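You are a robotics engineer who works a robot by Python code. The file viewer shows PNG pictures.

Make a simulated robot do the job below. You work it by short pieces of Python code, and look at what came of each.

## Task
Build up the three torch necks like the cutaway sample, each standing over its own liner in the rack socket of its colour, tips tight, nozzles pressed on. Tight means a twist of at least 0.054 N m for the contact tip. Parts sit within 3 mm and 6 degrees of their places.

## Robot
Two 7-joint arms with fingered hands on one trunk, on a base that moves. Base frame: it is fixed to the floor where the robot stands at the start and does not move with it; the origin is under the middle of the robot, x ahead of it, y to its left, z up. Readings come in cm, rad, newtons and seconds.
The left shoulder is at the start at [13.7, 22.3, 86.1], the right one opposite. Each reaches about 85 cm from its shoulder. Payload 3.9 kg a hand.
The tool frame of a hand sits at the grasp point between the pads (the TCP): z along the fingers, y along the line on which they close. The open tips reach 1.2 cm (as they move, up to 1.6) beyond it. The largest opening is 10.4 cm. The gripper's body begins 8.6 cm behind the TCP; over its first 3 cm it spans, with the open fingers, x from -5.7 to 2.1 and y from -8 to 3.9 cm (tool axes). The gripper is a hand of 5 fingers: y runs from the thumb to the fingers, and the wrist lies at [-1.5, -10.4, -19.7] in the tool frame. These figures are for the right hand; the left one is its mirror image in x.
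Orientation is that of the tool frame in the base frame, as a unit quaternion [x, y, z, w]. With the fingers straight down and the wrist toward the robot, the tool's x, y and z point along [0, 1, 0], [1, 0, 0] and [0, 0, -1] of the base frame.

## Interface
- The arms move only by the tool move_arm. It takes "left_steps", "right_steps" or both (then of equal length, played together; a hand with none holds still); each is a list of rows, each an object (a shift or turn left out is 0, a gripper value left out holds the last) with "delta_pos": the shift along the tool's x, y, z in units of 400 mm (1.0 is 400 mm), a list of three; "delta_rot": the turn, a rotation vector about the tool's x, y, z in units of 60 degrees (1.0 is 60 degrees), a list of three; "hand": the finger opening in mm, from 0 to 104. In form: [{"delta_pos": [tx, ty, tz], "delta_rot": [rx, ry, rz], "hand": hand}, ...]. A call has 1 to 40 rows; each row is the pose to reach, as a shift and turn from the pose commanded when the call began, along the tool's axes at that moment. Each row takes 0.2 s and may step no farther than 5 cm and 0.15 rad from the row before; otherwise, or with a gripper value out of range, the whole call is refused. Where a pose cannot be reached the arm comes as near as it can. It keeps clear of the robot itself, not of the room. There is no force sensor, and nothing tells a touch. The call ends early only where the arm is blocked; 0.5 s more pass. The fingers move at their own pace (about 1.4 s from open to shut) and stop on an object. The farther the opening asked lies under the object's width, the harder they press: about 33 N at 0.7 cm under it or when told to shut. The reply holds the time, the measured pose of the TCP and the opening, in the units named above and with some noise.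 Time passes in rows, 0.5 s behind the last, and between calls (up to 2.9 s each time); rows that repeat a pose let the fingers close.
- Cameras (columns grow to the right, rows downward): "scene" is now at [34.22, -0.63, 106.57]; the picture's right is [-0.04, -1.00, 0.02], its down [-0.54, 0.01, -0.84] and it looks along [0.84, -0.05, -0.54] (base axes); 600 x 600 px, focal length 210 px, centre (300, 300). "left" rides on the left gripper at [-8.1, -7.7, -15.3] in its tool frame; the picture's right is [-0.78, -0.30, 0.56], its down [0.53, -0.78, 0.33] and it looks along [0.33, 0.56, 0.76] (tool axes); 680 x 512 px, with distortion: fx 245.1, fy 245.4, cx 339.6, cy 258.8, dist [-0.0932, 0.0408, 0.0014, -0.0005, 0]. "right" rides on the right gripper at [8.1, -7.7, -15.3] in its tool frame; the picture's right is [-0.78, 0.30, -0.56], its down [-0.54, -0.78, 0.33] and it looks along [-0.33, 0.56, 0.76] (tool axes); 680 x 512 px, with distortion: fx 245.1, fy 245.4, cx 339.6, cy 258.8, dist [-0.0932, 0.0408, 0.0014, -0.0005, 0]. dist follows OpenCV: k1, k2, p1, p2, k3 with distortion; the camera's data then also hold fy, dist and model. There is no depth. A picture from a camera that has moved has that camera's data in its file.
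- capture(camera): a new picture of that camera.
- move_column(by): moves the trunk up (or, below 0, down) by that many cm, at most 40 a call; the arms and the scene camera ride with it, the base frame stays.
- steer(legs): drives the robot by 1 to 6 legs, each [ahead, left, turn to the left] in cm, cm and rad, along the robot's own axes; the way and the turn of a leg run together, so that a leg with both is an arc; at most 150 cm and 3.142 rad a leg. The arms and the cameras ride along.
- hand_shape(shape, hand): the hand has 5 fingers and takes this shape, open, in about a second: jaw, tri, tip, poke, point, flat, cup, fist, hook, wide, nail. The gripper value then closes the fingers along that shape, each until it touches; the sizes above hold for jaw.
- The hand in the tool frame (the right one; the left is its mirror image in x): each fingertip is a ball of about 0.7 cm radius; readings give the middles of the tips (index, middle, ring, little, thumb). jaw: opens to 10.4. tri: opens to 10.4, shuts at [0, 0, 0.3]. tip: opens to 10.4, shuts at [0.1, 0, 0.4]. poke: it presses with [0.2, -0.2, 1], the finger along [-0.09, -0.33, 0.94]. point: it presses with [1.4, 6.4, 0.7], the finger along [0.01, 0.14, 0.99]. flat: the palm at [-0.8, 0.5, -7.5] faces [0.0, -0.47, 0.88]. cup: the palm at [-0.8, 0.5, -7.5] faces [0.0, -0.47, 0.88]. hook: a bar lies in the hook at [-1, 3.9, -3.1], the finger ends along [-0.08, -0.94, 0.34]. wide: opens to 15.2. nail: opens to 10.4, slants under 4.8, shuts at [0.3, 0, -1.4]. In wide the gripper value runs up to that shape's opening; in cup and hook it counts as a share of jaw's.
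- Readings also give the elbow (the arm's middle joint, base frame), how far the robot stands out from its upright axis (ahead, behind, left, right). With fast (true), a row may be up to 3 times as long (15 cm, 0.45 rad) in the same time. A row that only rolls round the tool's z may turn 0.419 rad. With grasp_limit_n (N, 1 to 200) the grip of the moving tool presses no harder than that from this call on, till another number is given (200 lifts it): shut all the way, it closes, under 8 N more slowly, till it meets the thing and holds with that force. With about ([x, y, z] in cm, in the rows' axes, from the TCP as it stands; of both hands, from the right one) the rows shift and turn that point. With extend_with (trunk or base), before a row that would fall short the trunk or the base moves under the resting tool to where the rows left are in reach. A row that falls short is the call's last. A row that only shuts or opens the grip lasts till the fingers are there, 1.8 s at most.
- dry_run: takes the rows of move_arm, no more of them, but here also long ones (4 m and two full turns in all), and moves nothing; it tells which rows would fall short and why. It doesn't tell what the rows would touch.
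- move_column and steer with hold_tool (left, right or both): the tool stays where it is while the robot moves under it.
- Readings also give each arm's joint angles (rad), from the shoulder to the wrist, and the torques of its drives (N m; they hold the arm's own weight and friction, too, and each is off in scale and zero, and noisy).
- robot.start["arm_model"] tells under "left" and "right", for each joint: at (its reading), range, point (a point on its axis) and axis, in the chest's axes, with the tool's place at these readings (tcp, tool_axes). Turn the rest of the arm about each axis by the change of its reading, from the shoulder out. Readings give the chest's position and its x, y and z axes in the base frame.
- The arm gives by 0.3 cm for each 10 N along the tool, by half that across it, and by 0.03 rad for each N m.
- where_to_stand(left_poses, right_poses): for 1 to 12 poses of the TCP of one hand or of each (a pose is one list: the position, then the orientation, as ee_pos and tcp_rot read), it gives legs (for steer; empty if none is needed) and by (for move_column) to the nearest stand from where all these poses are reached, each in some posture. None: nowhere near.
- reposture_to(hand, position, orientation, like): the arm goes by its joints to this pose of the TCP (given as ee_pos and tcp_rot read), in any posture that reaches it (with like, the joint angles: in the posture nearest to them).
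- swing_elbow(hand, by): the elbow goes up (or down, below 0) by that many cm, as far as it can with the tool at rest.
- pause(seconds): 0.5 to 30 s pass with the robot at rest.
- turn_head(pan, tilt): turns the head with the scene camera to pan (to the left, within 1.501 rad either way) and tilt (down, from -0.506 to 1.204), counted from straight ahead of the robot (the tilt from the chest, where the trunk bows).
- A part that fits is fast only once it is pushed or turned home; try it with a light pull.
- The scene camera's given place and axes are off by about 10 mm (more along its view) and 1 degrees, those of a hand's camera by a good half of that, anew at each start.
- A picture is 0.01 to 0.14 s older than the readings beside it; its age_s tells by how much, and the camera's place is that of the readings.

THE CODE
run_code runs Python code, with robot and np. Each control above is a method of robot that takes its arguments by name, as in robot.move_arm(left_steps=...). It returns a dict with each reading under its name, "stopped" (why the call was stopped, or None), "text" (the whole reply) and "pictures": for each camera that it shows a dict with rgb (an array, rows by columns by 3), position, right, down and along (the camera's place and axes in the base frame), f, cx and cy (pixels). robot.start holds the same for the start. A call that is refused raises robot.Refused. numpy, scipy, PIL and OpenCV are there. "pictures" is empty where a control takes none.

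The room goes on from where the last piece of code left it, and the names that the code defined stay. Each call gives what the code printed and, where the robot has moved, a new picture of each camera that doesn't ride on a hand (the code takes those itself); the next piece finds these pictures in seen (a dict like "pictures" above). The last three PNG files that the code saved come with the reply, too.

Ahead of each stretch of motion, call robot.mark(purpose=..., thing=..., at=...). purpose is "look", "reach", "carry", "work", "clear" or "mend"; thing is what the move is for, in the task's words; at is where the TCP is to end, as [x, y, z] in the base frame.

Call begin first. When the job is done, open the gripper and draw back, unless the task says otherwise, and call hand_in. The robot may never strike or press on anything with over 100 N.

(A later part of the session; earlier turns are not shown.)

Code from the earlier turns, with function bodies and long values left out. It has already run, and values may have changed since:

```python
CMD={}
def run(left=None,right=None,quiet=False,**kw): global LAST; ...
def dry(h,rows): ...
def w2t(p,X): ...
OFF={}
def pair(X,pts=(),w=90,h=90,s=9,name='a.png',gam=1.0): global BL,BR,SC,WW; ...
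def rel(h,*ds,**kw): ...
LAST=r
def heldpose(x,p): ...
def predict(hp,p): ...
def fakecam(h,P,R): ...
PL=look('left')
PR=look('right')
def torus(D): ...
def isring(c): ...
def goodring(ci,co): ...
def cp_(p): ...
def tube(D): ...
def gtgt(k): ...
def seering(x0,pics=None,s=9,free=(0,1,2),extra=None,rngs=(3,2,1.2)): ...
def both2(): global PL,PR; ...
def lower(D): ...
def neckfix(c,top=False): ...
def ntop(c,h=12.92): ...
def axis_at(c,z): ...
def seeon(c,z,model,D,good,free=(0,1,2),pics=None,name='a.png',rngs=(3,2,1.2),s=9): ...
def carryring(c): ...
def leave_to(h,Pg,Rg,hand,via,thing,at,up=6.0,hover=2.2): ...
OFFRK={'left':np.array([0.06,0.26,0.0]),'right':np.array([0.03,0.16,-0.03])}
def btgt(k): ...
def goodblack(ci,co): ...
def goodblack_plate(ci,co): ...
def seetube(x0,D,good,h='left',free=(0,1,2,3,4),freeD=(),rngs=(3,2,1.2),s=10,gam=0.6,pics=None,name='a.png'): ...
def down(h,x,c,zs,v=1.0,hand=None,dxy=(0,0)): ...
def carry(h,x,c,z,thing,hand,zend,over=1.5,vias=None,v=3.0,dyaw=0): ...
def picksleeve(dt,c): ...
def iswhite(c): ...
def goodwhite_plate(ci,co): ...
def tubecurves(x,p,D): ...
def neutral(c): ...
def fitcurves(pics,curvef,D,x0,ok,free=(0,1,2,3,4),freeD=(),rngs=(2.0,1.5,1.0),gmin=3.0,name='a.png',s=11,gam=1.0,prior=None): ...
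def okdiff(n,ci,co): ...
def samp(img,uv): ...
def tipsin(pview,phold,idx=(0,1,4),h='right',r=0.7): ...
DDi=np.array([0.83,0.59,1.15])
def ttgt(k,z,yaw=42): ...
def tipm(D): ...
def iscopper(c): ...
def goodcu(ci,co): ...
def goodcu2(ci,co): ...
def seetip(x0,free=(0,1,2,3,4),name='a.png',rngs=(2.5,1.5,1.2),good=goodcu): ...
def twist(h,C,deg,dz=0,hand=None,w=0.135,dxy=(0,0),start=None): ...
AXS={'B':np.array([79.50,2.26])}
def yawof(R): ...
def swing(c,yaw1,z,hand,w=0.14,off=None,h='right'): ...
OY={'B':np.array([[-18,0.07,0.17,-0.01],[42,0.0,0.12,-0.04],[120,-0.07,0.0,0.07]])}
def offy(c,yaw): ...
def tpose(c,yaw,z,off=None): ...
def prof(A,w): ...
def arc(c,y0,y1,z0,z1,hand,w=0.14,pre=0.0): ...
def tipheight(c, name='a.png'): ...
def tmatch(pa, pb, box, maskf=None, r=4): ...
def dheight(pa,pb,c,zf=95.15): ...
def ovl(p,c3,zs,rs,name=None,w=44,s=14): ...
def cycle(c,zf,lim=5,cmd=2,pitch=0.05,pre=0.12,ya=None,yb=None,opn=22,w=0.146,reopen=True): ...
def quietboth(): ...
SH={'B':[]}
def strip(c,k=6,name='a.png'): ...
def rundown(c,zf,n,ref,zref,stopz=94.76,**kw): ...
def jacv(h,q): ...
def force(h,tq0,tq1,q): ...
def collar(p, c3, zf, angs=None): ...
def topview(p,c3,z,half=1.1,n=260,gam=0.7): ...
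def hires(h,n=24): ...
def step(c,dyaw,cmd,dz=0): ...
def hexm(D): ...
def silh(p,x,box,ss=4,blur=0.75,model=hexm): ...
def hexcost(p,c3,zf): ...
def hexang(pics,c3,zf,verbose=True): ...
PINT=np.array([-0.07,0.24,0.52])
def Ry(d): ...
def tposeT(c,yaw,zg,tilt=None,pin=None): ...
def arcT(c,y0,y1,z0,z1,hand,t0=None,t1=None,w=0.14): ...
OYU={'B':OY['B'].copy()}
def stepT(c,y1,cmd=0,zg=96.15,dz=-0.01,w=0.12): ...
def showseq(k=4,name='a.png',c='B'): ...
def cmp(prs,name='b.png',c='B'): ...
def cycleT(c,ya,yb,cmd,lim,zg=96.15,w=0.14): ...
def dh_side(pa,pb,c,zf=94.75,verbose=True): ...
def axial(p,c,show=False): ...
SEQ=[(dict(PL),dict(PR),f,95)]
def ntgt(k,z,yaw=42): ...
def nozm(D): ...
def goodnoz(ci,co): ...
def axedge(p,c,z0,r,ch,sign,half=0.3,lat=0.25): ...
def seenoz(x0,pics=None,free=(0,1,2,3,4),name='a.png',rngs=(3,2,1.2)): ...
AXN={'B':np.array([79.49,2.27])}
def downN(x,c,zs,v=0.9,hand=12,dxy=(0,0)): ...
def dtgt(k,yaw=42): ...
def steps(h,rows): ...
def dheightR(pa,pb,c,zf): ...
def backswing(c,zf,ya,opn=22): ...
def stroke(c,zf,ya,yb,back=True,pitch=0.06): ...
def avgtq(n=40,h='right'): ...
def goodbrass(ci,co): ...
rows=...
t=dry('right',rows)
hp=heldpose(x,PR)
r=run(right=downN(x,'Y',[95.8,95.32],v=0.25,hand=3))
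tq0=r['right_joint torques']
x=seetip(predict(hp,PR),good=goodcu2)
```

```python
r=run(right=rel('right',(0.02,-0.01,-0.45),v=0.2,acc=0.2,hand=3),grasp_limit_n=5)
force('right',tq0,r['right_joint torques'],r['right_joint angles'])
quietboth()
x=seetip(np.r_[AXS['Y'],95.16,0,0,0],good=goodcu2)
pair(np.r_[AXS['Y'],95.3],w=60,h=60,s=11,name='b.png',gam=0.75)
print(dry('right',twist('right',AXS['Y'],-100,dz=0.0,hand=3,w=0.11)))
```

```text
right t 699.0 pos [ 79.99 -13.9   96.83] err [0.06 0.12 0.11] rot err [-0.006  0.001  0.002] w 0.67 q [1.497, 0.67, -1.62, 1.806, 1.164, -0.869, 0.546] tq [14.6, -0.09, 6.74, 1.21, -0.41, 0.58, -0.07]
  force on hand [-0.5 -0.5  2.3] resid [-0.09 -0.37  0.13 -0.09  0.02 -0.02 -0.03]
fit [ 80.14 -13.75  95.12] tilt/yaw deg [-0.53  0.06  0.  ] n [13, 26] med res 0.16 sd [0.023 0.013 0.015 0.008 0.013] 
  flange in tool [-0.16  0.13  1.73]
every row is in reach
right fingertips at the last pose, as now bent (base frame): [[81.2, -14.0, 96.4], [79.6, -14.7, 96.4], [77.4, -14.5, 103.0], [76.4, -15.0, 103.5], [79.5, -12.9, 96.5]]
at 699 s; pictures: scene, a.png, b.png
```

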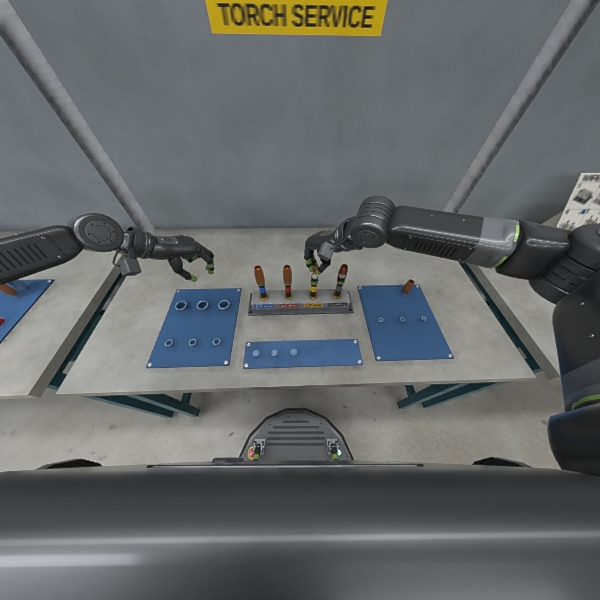

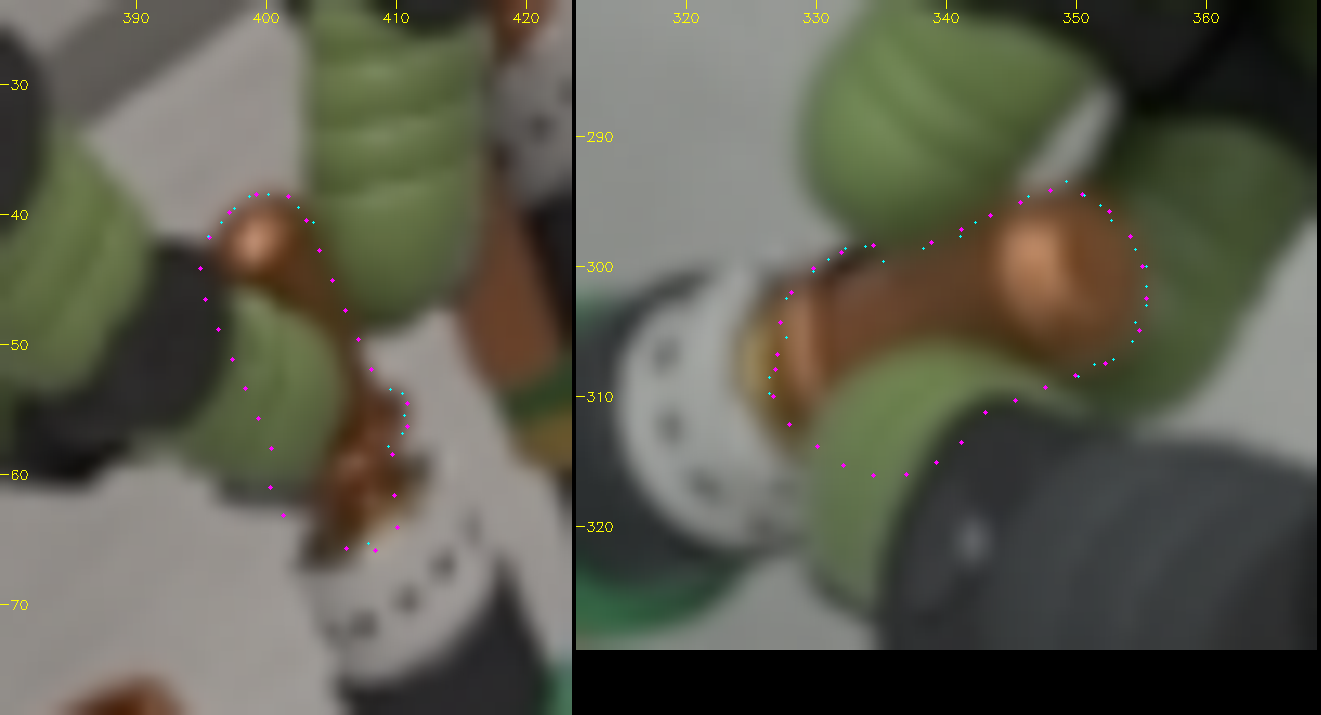

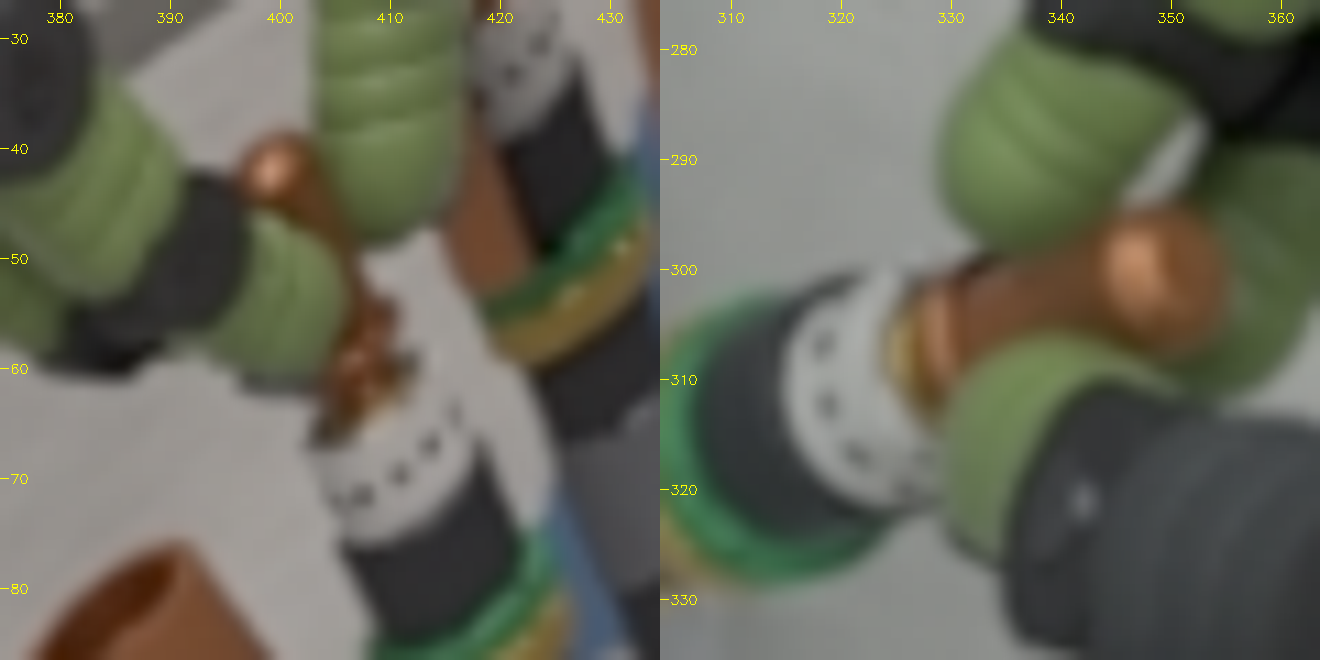

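```python
robot.mark(purpose='work',thing='contact tip of the yellow torch',at=[80.0,-13.5,96.7])
rows=twist('right',AXS['Y'],-100,dz=0.0,hand=3,w=0.11); rows+=[rows[-1][:2]+(22,)]
r=run(right=rows,grasp_limit_n=5)
quietboth()
x=seetip(np.r_[AXS['Y'],95.13,0,0,0],free=(2,),good=goodcu2,name='c.png')
OY['Y']=np.array([[-60,-0.03,0.03,-0.04],[-18,-0.02,0.1,-0.04],[42,0.0,0.13,-0.03],[150,0.0,0.14,0.08]]); SH['Y']=[]
rows=backswing('Y',95.12,150); t=dry('right',rows); print(t)
if t.startswith('every') and abs(x[2]-95.2)<0.3:
    r=run(right=rows)
    quietboth()
    x=seetip(np.r_[AXS['Y'],95.12,0,0,0],free=(0,1,2)); SH['Y'].append((dict(PL),dict(PR),x[2]))
    print(axial(PL,'Y'))
    pair(np.r_[AXS['Y'],95.3],w=70,h=70,s=9,name='b.png',gam=0.75)
```

```text
right t 704.1 pos [ 80.13 -13.71  96.6 ] err [ 0.06  0.03 -0.12] rot err [-0.002  0.001 -0.001] w 2.11 q [1.569, 0.169, -1.723, 1.536, 1.065, -1.897, 2.346] tq [17.39, 0.63, 6.03, 0.89, -0.63, -0.61, -0.06]
fit [ 80.1  -13.7   95.32] tilt/yaw deg [0. 0. 0.] n [0, 21] med res 0.28 sd [0.029] 
  flange in tool [-0.14  0.09  1.34]
every row is in reach
right fingertips at the last pose, as now bent (base frame): [[78.4, -13.8, 96.3], [79.2, -12.3, 96.3], [82.1, -12.1, 102.5], [82.8, -11.1, 103.0], [82.0, -14.9, 96.4]]
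right t 709.9 pos [ 80.39 -14.02  96.79] err [ 0.06 -0.01  0.03] rot err [ 0.004 -0.002  0.002] w 2.17 q [1.499, 0.166, -1.56, 0.785, 2.107, -1.765, -1.957] tq [19.49, -0.33, 4.54, 0.99, 0.46, -0.39, -0.09]
fit [ 80.17 -13.82  95.06] tilt/yaw deg [0. 0. 0.] n [10, 14] med res 0.22 sd [0.011 0.018 0.014] 
  flange in tool [0.06 0.3  1.71]
[97.06 93.44 92.09]
at 710 s; pictures: scene, c.png, a.png, b.png
```

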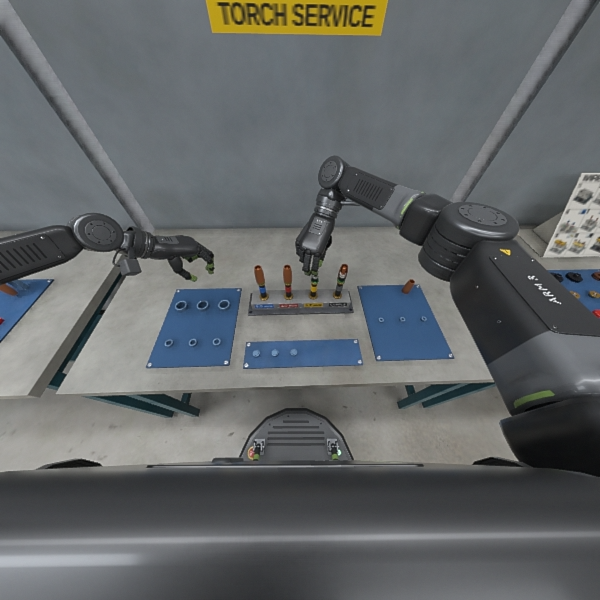

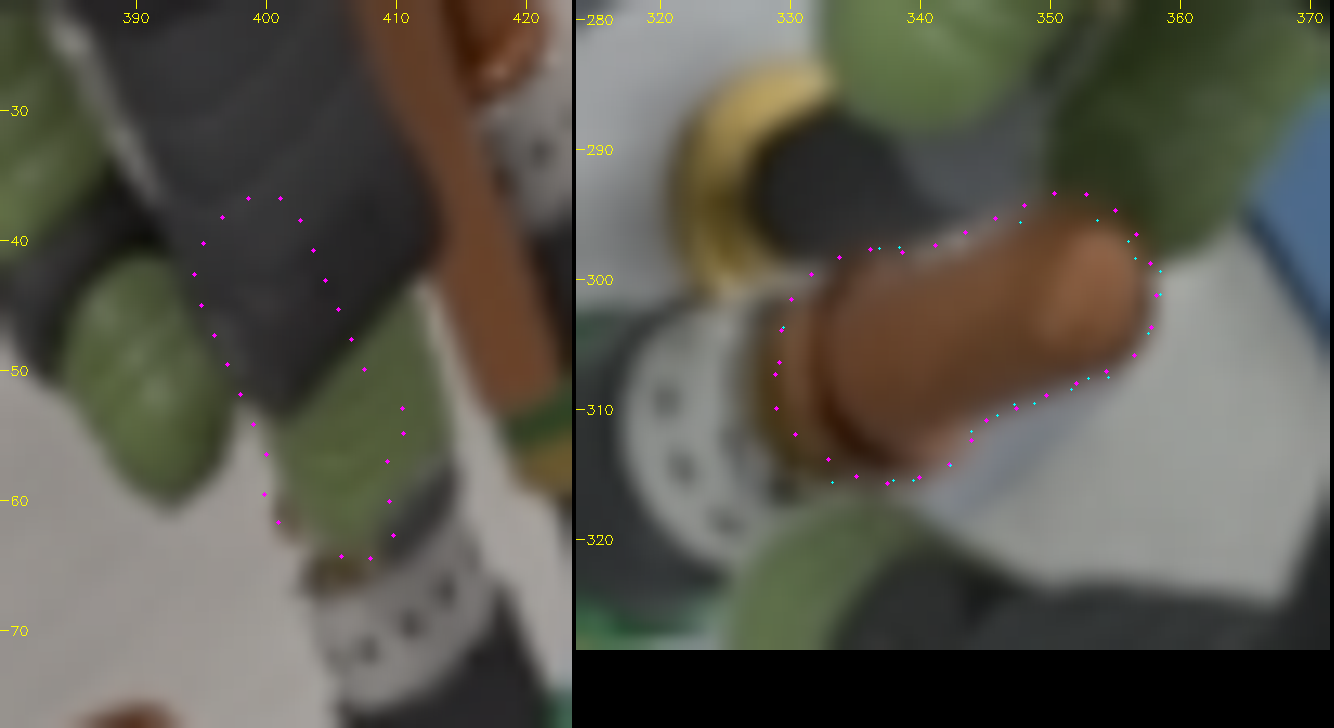

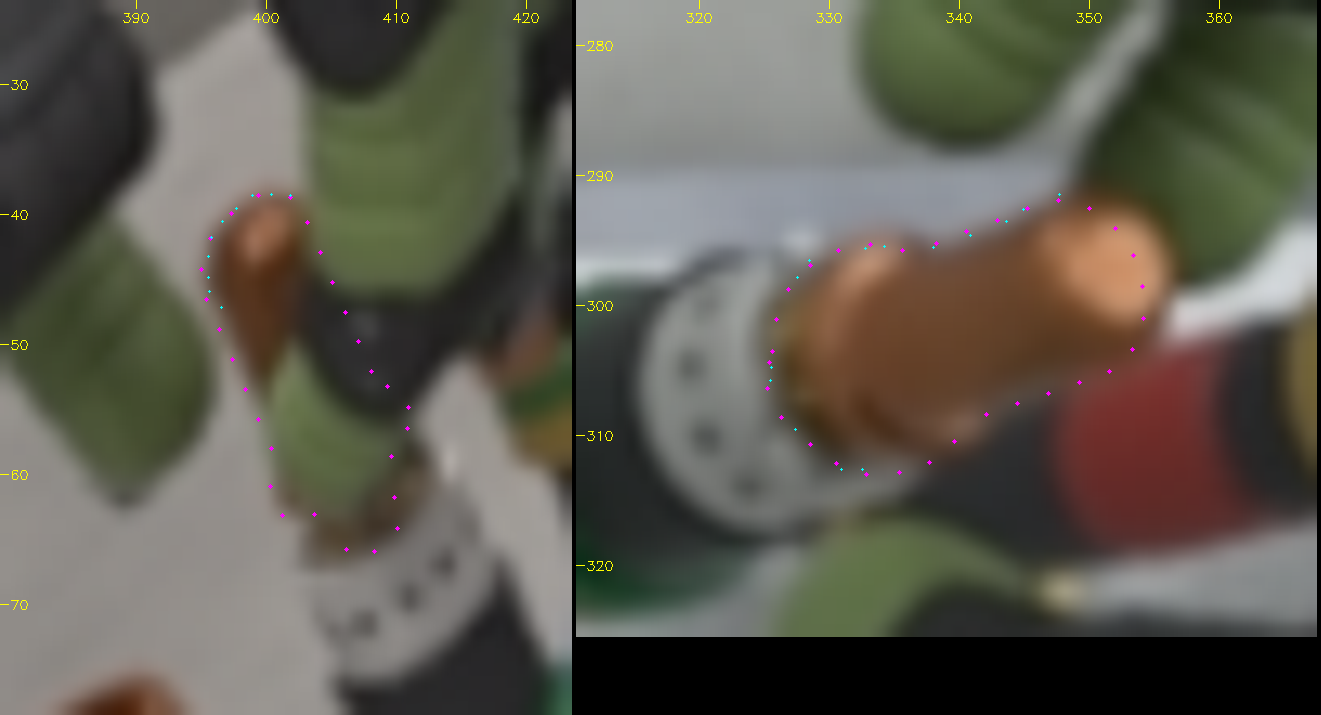

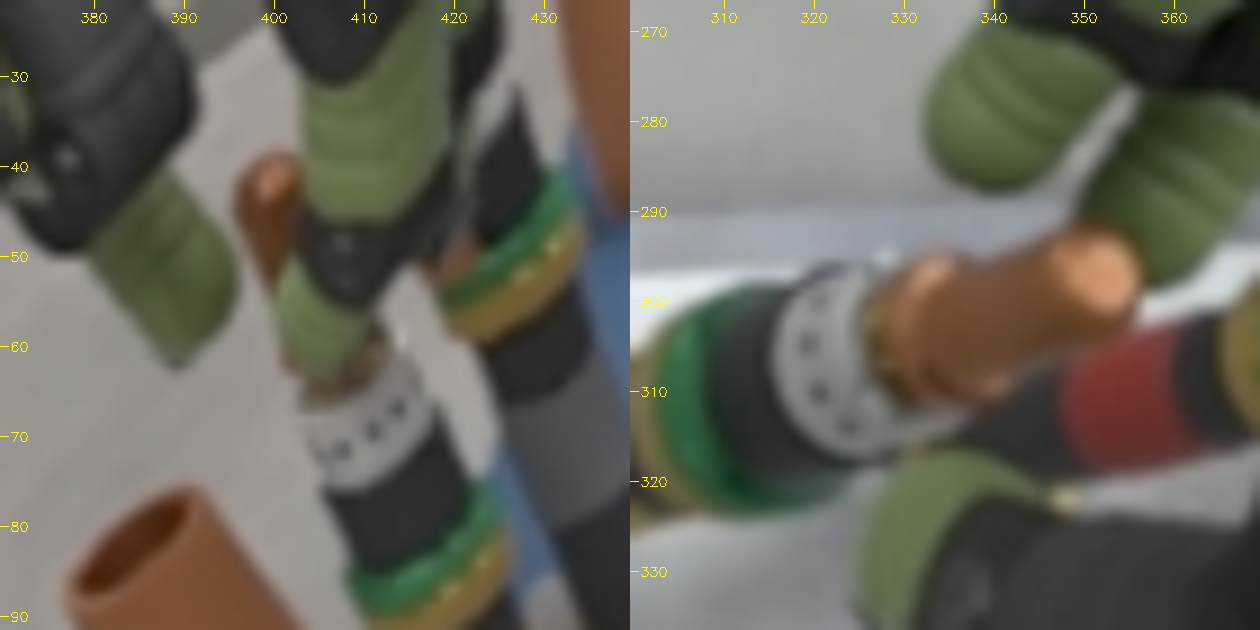

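```python
zf=95.12
t=dry('right',cycle('Y',zf,ya=150,yb=-60,pitch=0.06)); print(t)
if t.startswith('every'):
  for i in range(4):
    z=stroke('Y',zf,150,-60)
    if z is None or abs(z-zf)>0.3: break
    zf-=0.055
strip('Y',name='b.png')
```

```text
every row is in reach
right fingertips at the last pose, as now bent (base frame): [[81.6, -14.6, 96.3], [80.1, -15.4, 96.3], [77.5, -14.1, 102.3], [76.5, -14.5, 102.9], [79.1, -11.8, 96.4]]
fit [ 80.1  -13.83  95.03] tilt/yaw deg [0. 0. 0.] n [12, 13] med res 0.16 sd [0.01  0.018 0.014] 
  flange in tool [0.1  0.31 1.65]
   axial [97.31  93.445 92.1  ] 3.865 t 724.1
fit [ 80.19 -13.78  94.96] tilt/yaw deg [0. 0. 0.] n [7, 9] med res 0.28 sd [0.012 0.03  0.028] 
  flange in tool [0.06 0.22 1.55]
   axial [97.295 93.465 92.105] 3.83 t 738.5
fit [ 80.11 -13.7   94.94] tilt/yaw deg [0. 0. 0.] n [10, 17] med res 0.16 sd [0.012 0.016 0.014] 
  flange in tool [0.   0.32 1.53]
   axial [97.28  93.455 92.065] 3.825 t 752.7
fit [ 80.14 -13.74  94.87] tilt/yaw deg [0. 0. 0.] n [10, 15] med res 0.21 sd [0.012 0.018 0.016] 
  flange in tool [-0.    0.29  1.59]
   axial [97.23 93.47 92.11] 3.76 t 766.7
at 767 s; pictures: scene, a.png, b.png
```

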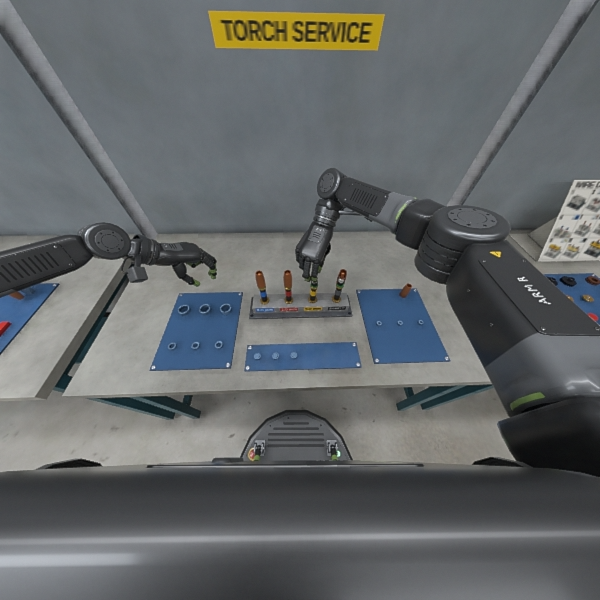

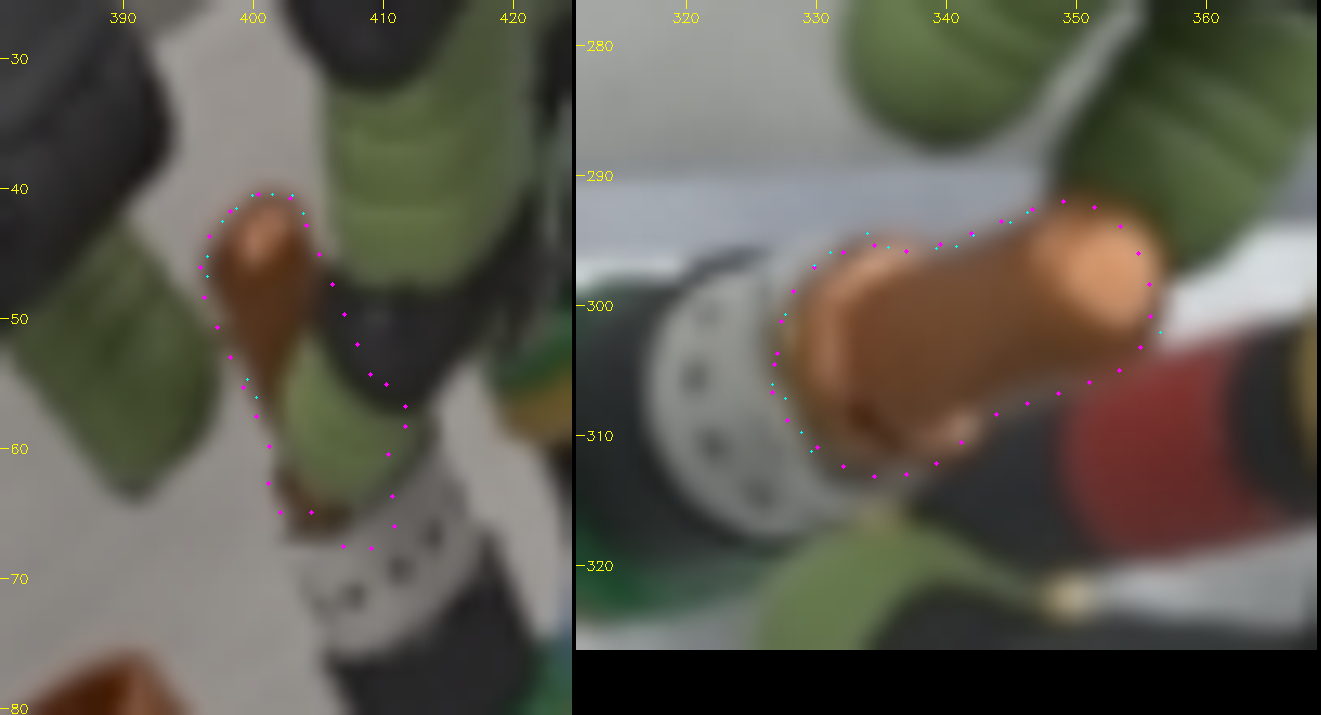

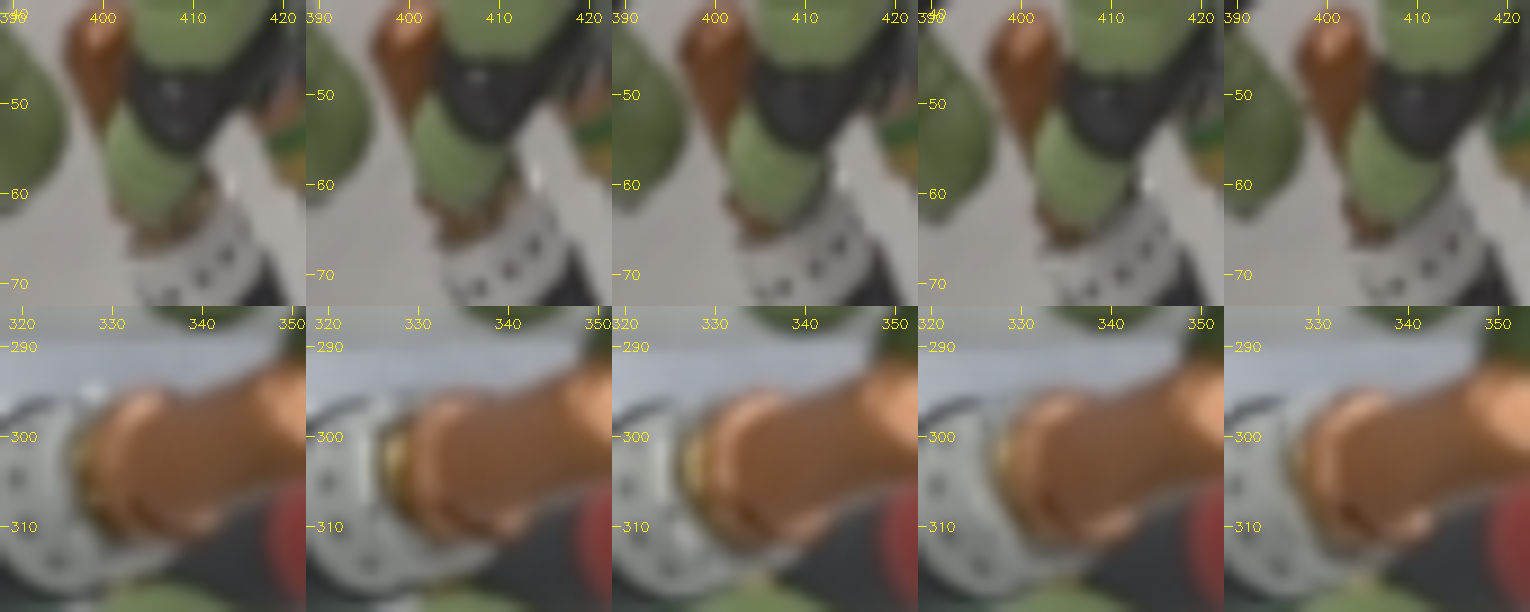

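```python
print(LAST['chest position'] if 'chest position' in LAST else [k for k in LAST.keys()])
zf=94.92
for i in range(2):
    z=stroke('Y',zf,150,-60)
    if z is None or abs(z-zf)>0.3: break
    zf-=0.055
strip('Y',name='b.png')
```

```text
[27.63, -8.27, 123.39]
fit [ 80.07 -13.63  94.88] tilt/yaw deg [0. 0. 0.] n [11, 14] med res 0.16 sd [0.011 0.015 0.013] 
  flange in tool [-0.08  0.43  1.53]
   axial [97.215 93.465 92.105] 3.75 t 780.8
fit [ 80.1  -13.68  94.77] tilt/yaw deg [0. 0. 0.] n [9, 17] med res 0.24 sd [0.013 0.018 0.014] 
  flange in tool [-0.06  0.41  1.61]
   axial [97.13  93.465 92.09 ] 3.665 t 795.2
at 795 s; pictures: scene, a.png, b.png
```

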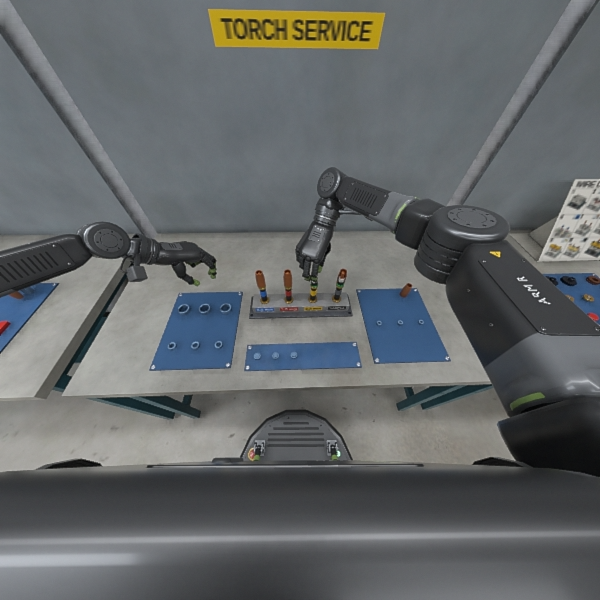

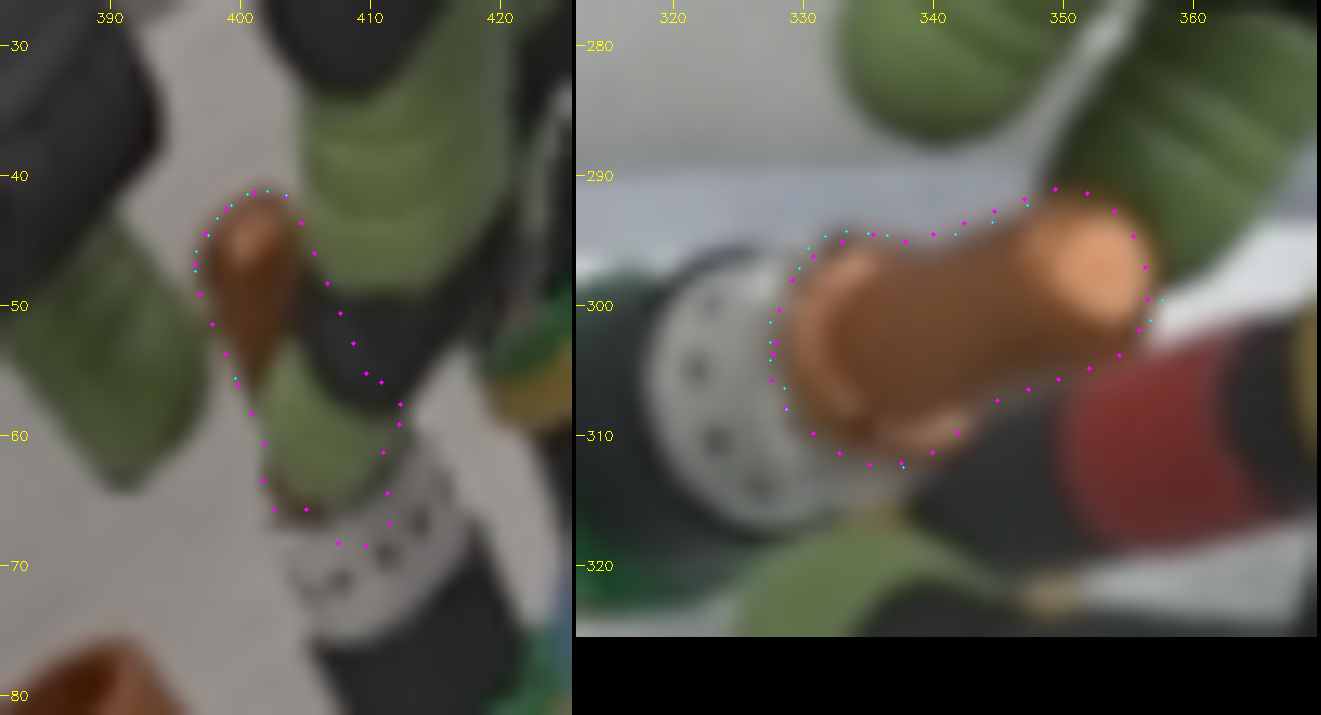

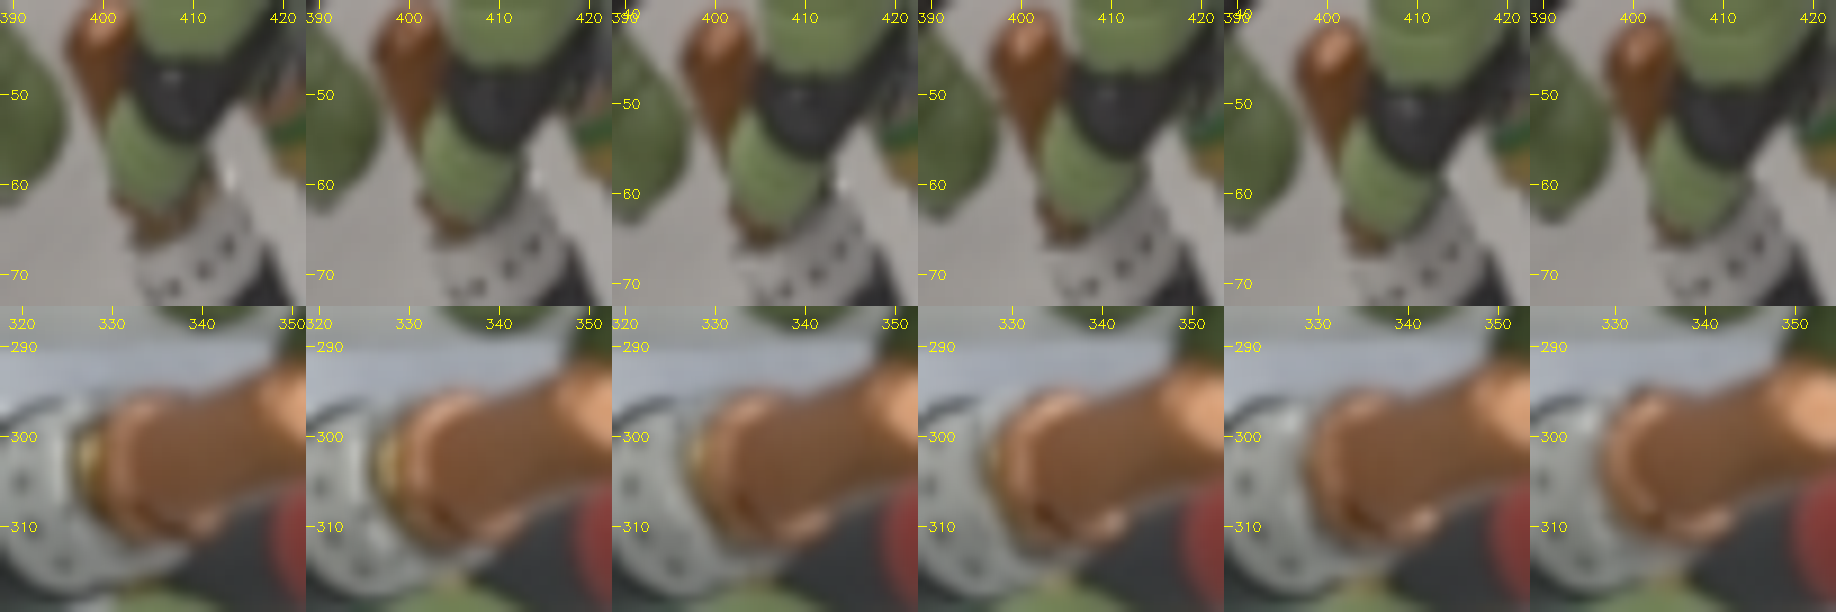

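```python
zf=94.82
r=run(right=cycle('Y',zf,ya=150,yb=-60,pitch=0.06,reopen=False),grasp_limit_n=5)
f=r['right_fingertips']; print(f[0],f[1],f[4])
lag=f[1][1]-f[0][1]; print('lag',lag)
if lag<0.3 and not r['stopped']:
    rows=[CMD['right'][:2]+(22,)]; run(right=rows,quiet=True)
    run(right=backswing('Y',94.77,150),quiet=True)
    quietboth(); x=seetip(np.r_[AXS['Y'],94.77,0,0,0],free=(0,1,2)); a=axial(PL,'Y'); print(a,a[0]-a[1]); SH['Y'].append((dict(PL),dict(PR),x[2]))
    strip('Y',k=4,name='b.png')
```

```text
right t 802.0 pos [ 80.09 -13.56  96.52] err [ 0.07 -0.09  0.12] rot err [-0.003 -0.003  0.   ] w 0.15 q [1.648, 0.127, -1.88, 1.471, 1.227, -1.756, 2.396] tq [15.74, -0.21, 5.04, 0.58, -0.49, -0.28, 0.01]
[0.91, 0.78, 0.32] [-0.94, 0.75, 0.53] [0.18, -0.77, 0.25]
lag -0.030000000000000027
fit [ 80.12 -13.63  94.75] tilt/yaw deg [0. 0. 0.] n [10, 18] med res 0.26 sd [0.012 0.017 0.014] 
  flange in tool [-0.01  0.32  1.56]
[97.095 93.475 92.065] 3.620000000000033
at 810 s; pictures: scene, a.png, b.png
```

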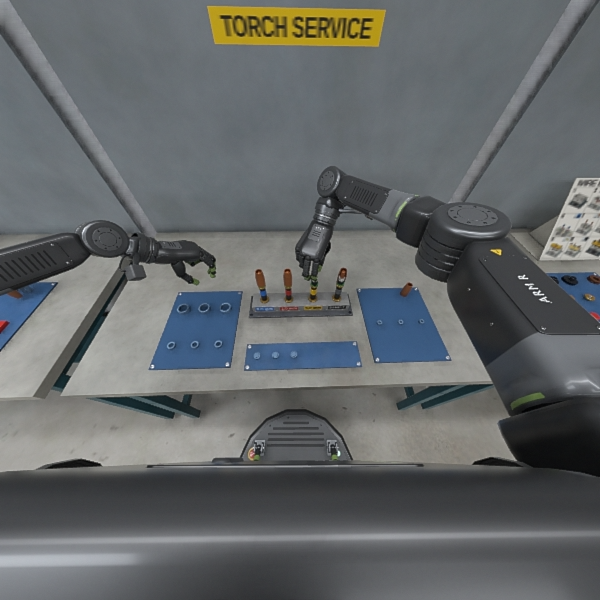

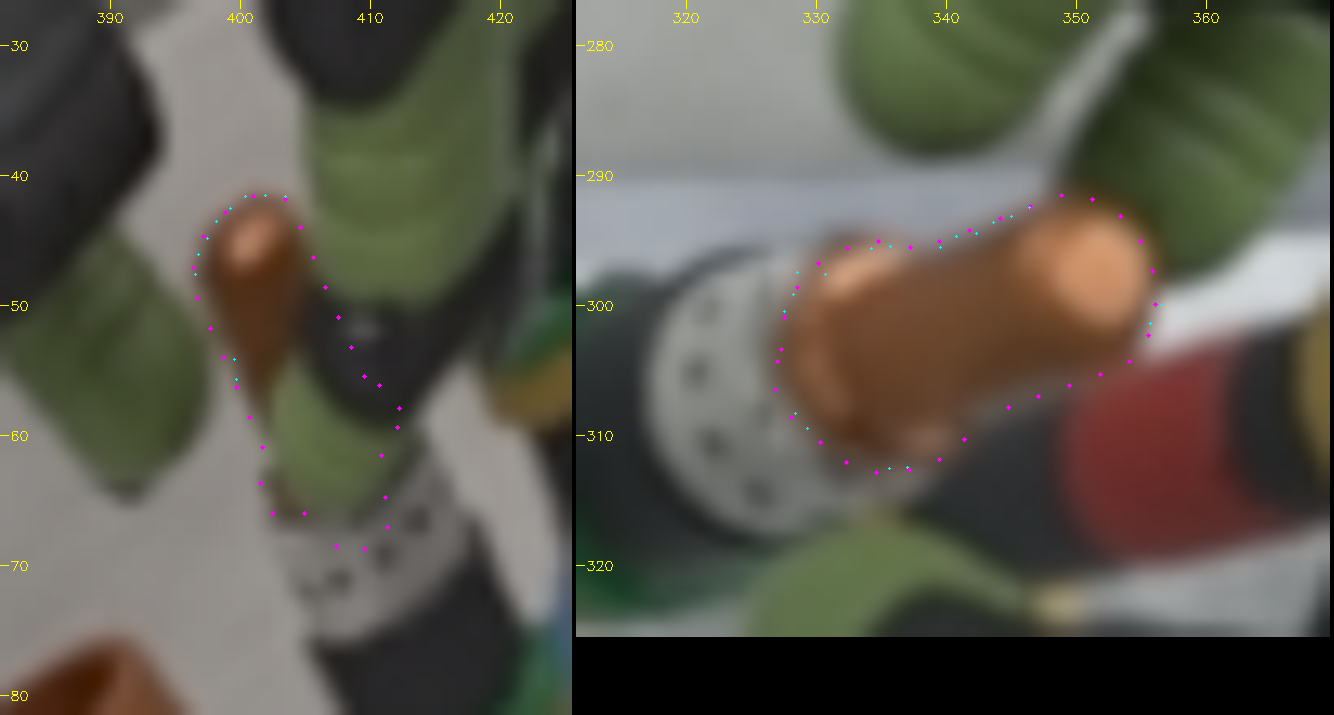

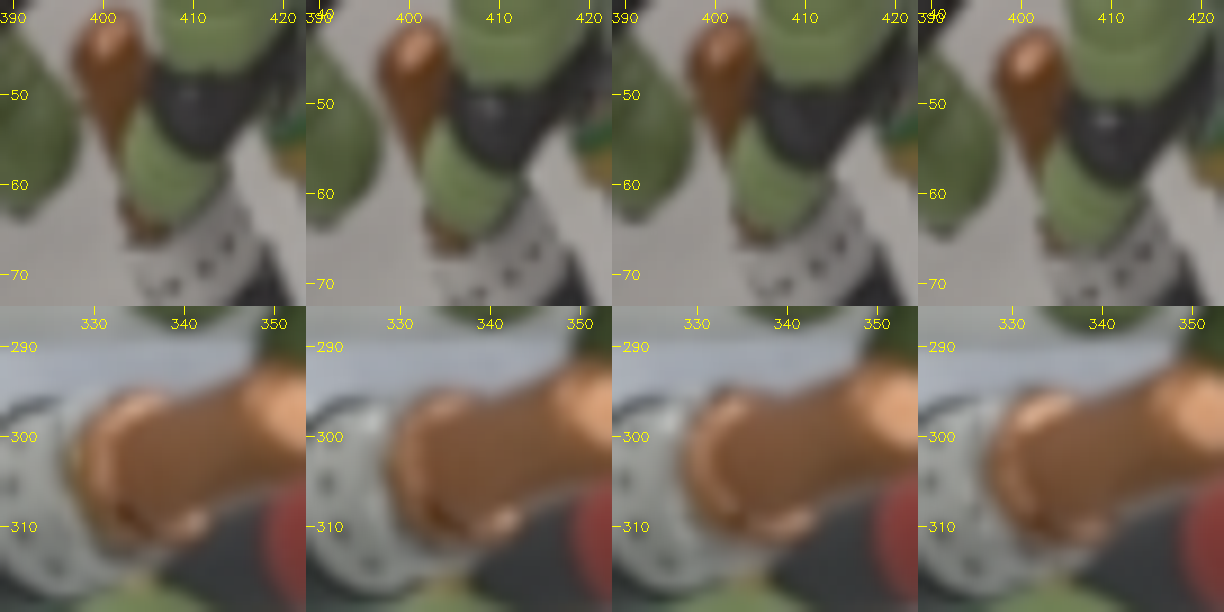

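```python
r=run(right=cycle('Y',94.78,ya=150,yb=20,pitch=0.02,reopen=False),grasp_limit_n=5)
f=r['right_fingertips']; print(f[0],f[1],f[4],'lag',f[1][1]-f[0][1])
quietboth(); a=axial(PL,'Y'); print(a,a[0]-a[1])
pair(np.r_[AXS['Y'],95.3],w=70,h=70,s=9,name='b.png',gam=0.75)
```

```text
right t 814.7 pos [ 79.86 -13.79  96.52] err [0.03 0.1  0.13] rot err [ 0.003  0.    -0.001] w 0.11 q [1.796, 0.501, -2.066, 1.848, 0.962, -0.855, 1.326] tq [15.76, -0.32, 6.77, 0.2, -0.62, 0.01, -0.04]
[0.76, 0.16, 0.28] [-0.79, 0.99, 0.51] [0.12, -1.06, 0.37] lag 0.83
[97.17  93.515 92.13 ] 3.655000000000001
at 815 s; pictures: scene, b.png
```

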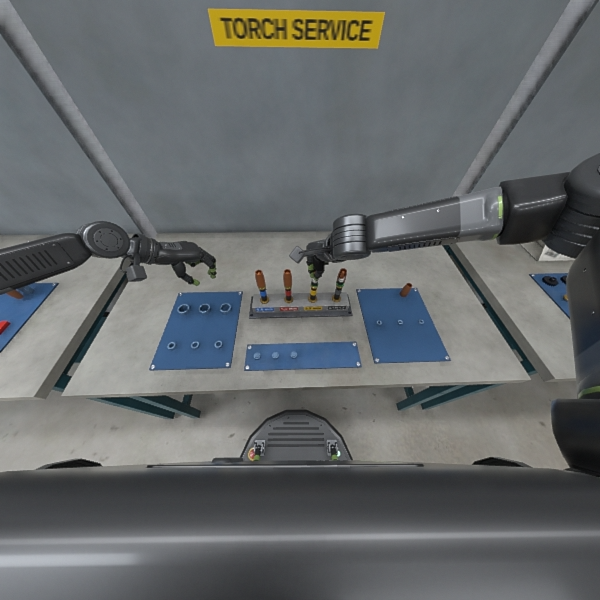

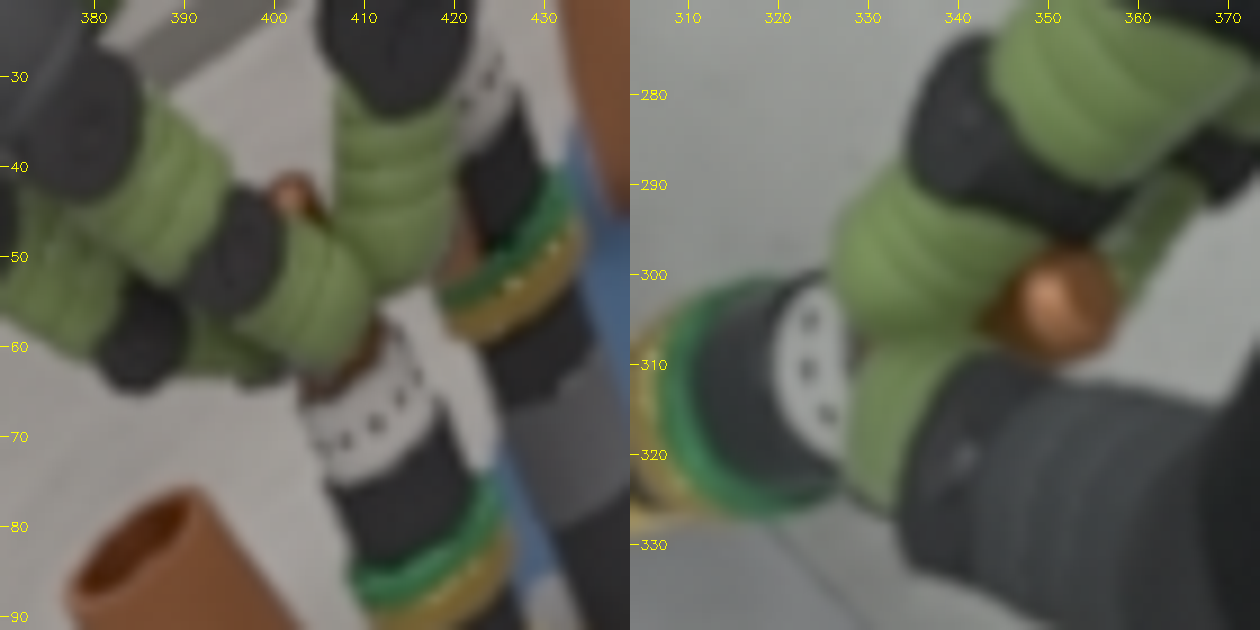

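```python
OYU['Y']=OY['Y'].copy()
OY['Y']=np.array([[20,0.02,0.1,0.0],[50,0.0,0.13,-0.02],[95,0.03,0.08,0.02]])
P0,R0=CMD['right']
rows=[(P0,R0,24)]+arcT('Y',20,95,95.9,96.1,24,t0=0,t1=-35,w=0.14)
t=dry('right',rows+arcT('Y',95,30,96.1,96.07,0)); print(t)
if t.startswith('every'):
    r=run(right=rows)
    quietboth()
    x=seetip(np.r_[AXS['Y'],94.75,0,0,0],free=(2,))
    print('grip point in tool',w2t(PR,np.r_[AXS['Y'],96.1]).round(2),PINT)
    a=axial(PR,'Y'); print(a,a[0]-a[1])
    pair(np.r_[AXS['Y'],95.3],w=70,h=70,s=9,name='b.png',gam=0.75)
```

```text
every row is in reach
right fingertips at the last pose, as now bent (base frame): [[79.5, -13.1, 95.7], [81.0, -13.9, 96.5], [78.4, -12.6, 102.9], [78.6, -13.2, 104.1], [78.8, -14.2, 96.1]]
right t 819.0 pos [ 79.77 -13.96  96.4 ] err [ 0.03  0.09 -0.07] rot err [-0.002 -0.004 -0.002] w 2.64 q [1.918, 0.567, -2.344, 1.883, 0.73, -0.15, 0.204] tq [15.07, -1.03, 6.3, -0.24, -0.08, 0.53, 0.03]
fit [ 80.1  -13.7   94.78] tilt/yaw deg [0. 0. 0.] n [0, 42] med res 0.21 sd [0.01] 
  flange in tool [0.51 0.25 1.56]
grip point in tool [-0.25  0.24  0.48] [-0.07  0.24  0.52]
[97.13  93.53  92.075] 3.600000000000051
at 819 s; pictures: scene, a.png, b.png
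```

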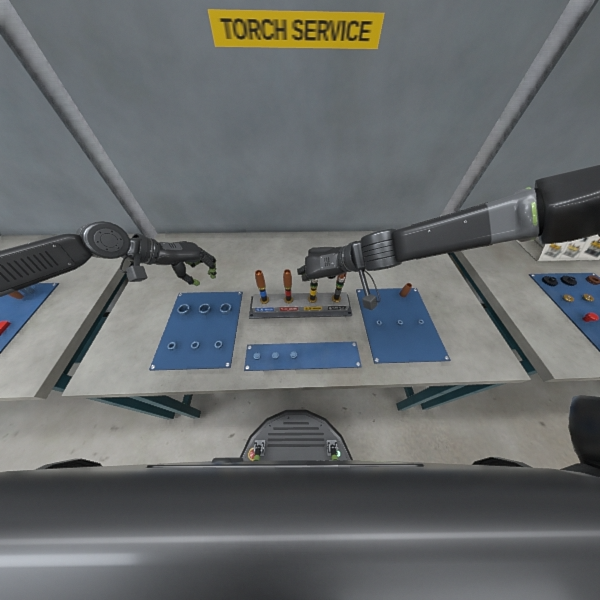

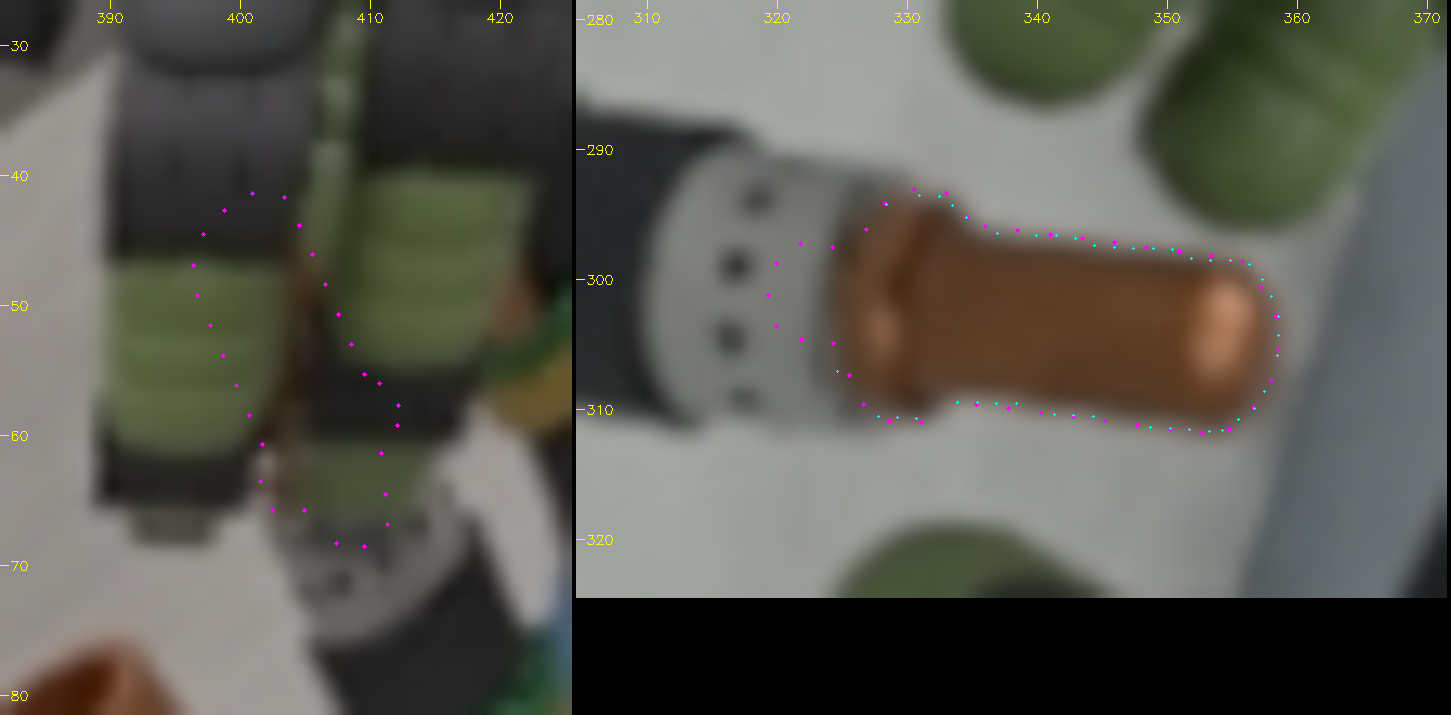

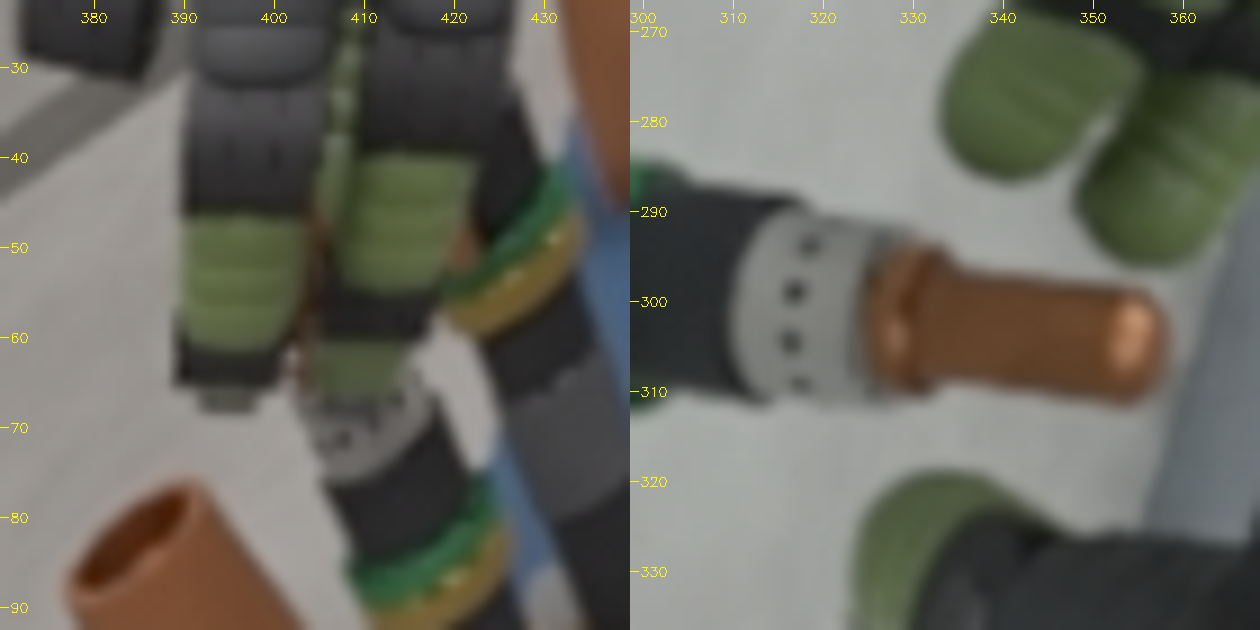

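```python
OY['Y']=np.array([[20,0.0,0.12,-0.03],[50,-0.03,0.13,-0.04],[95,-0.09,0.08,-0.06]])
robot.mark(purpose='work',thing='contact tip of the yellow torch',at=[79.75,-13.7,96.5])
p=tposeT('Y',95,96.1)
r=run(right=[p+(24,),p+(0,)],grasp_limit_n=18); f=r['right_fingertips']; print(f[0],f[1],f[4])
quietboth(); SEQ.append((dict(PL),dict(PR),f,95))
print('grip point in tool',w2t(PR,np.r_[AXS['Y'],96.1]).round(2))
if r['right_width']<0.7:
    stepT('Y',50,zg=96.1,dz=-0.02)
showseq(2,c='Y')
```

```text
right t 820.6 pos [ 79.76 -14.08  96.47] err [-0.1  -0.03 -0.08] rot err [-0.003  0.001 -0.006] w 0.47 q [1.923, 0.564, -2.349, 1.88, 0.735, -0.145, 0.208] tq [15.32, -0.97, 6.11, -0.53, -0.2, 0.48, -0.07]
[0.9, 0.83, 0.38] [-0.89, 0.73, 0.44] [-0.01, -0.95, 0.21]
grip point in tool [-0.13  0.22  0.44]
50 w 0.34 [0.93, 0.72, 0.34] [-0.8, 0.66, 0.41] [-0.2, -1.0, 0.25] tq [16.03, 0.8, 6.33, 1.48, -0.77, -0.19, -0.1] pos [79.56, -13.76, 96.44] q [1.616, 0.466, -1.948, 1.965, 0.536, -1.138, 0.805] None
at 823 s; pictures: scene, a.png
```

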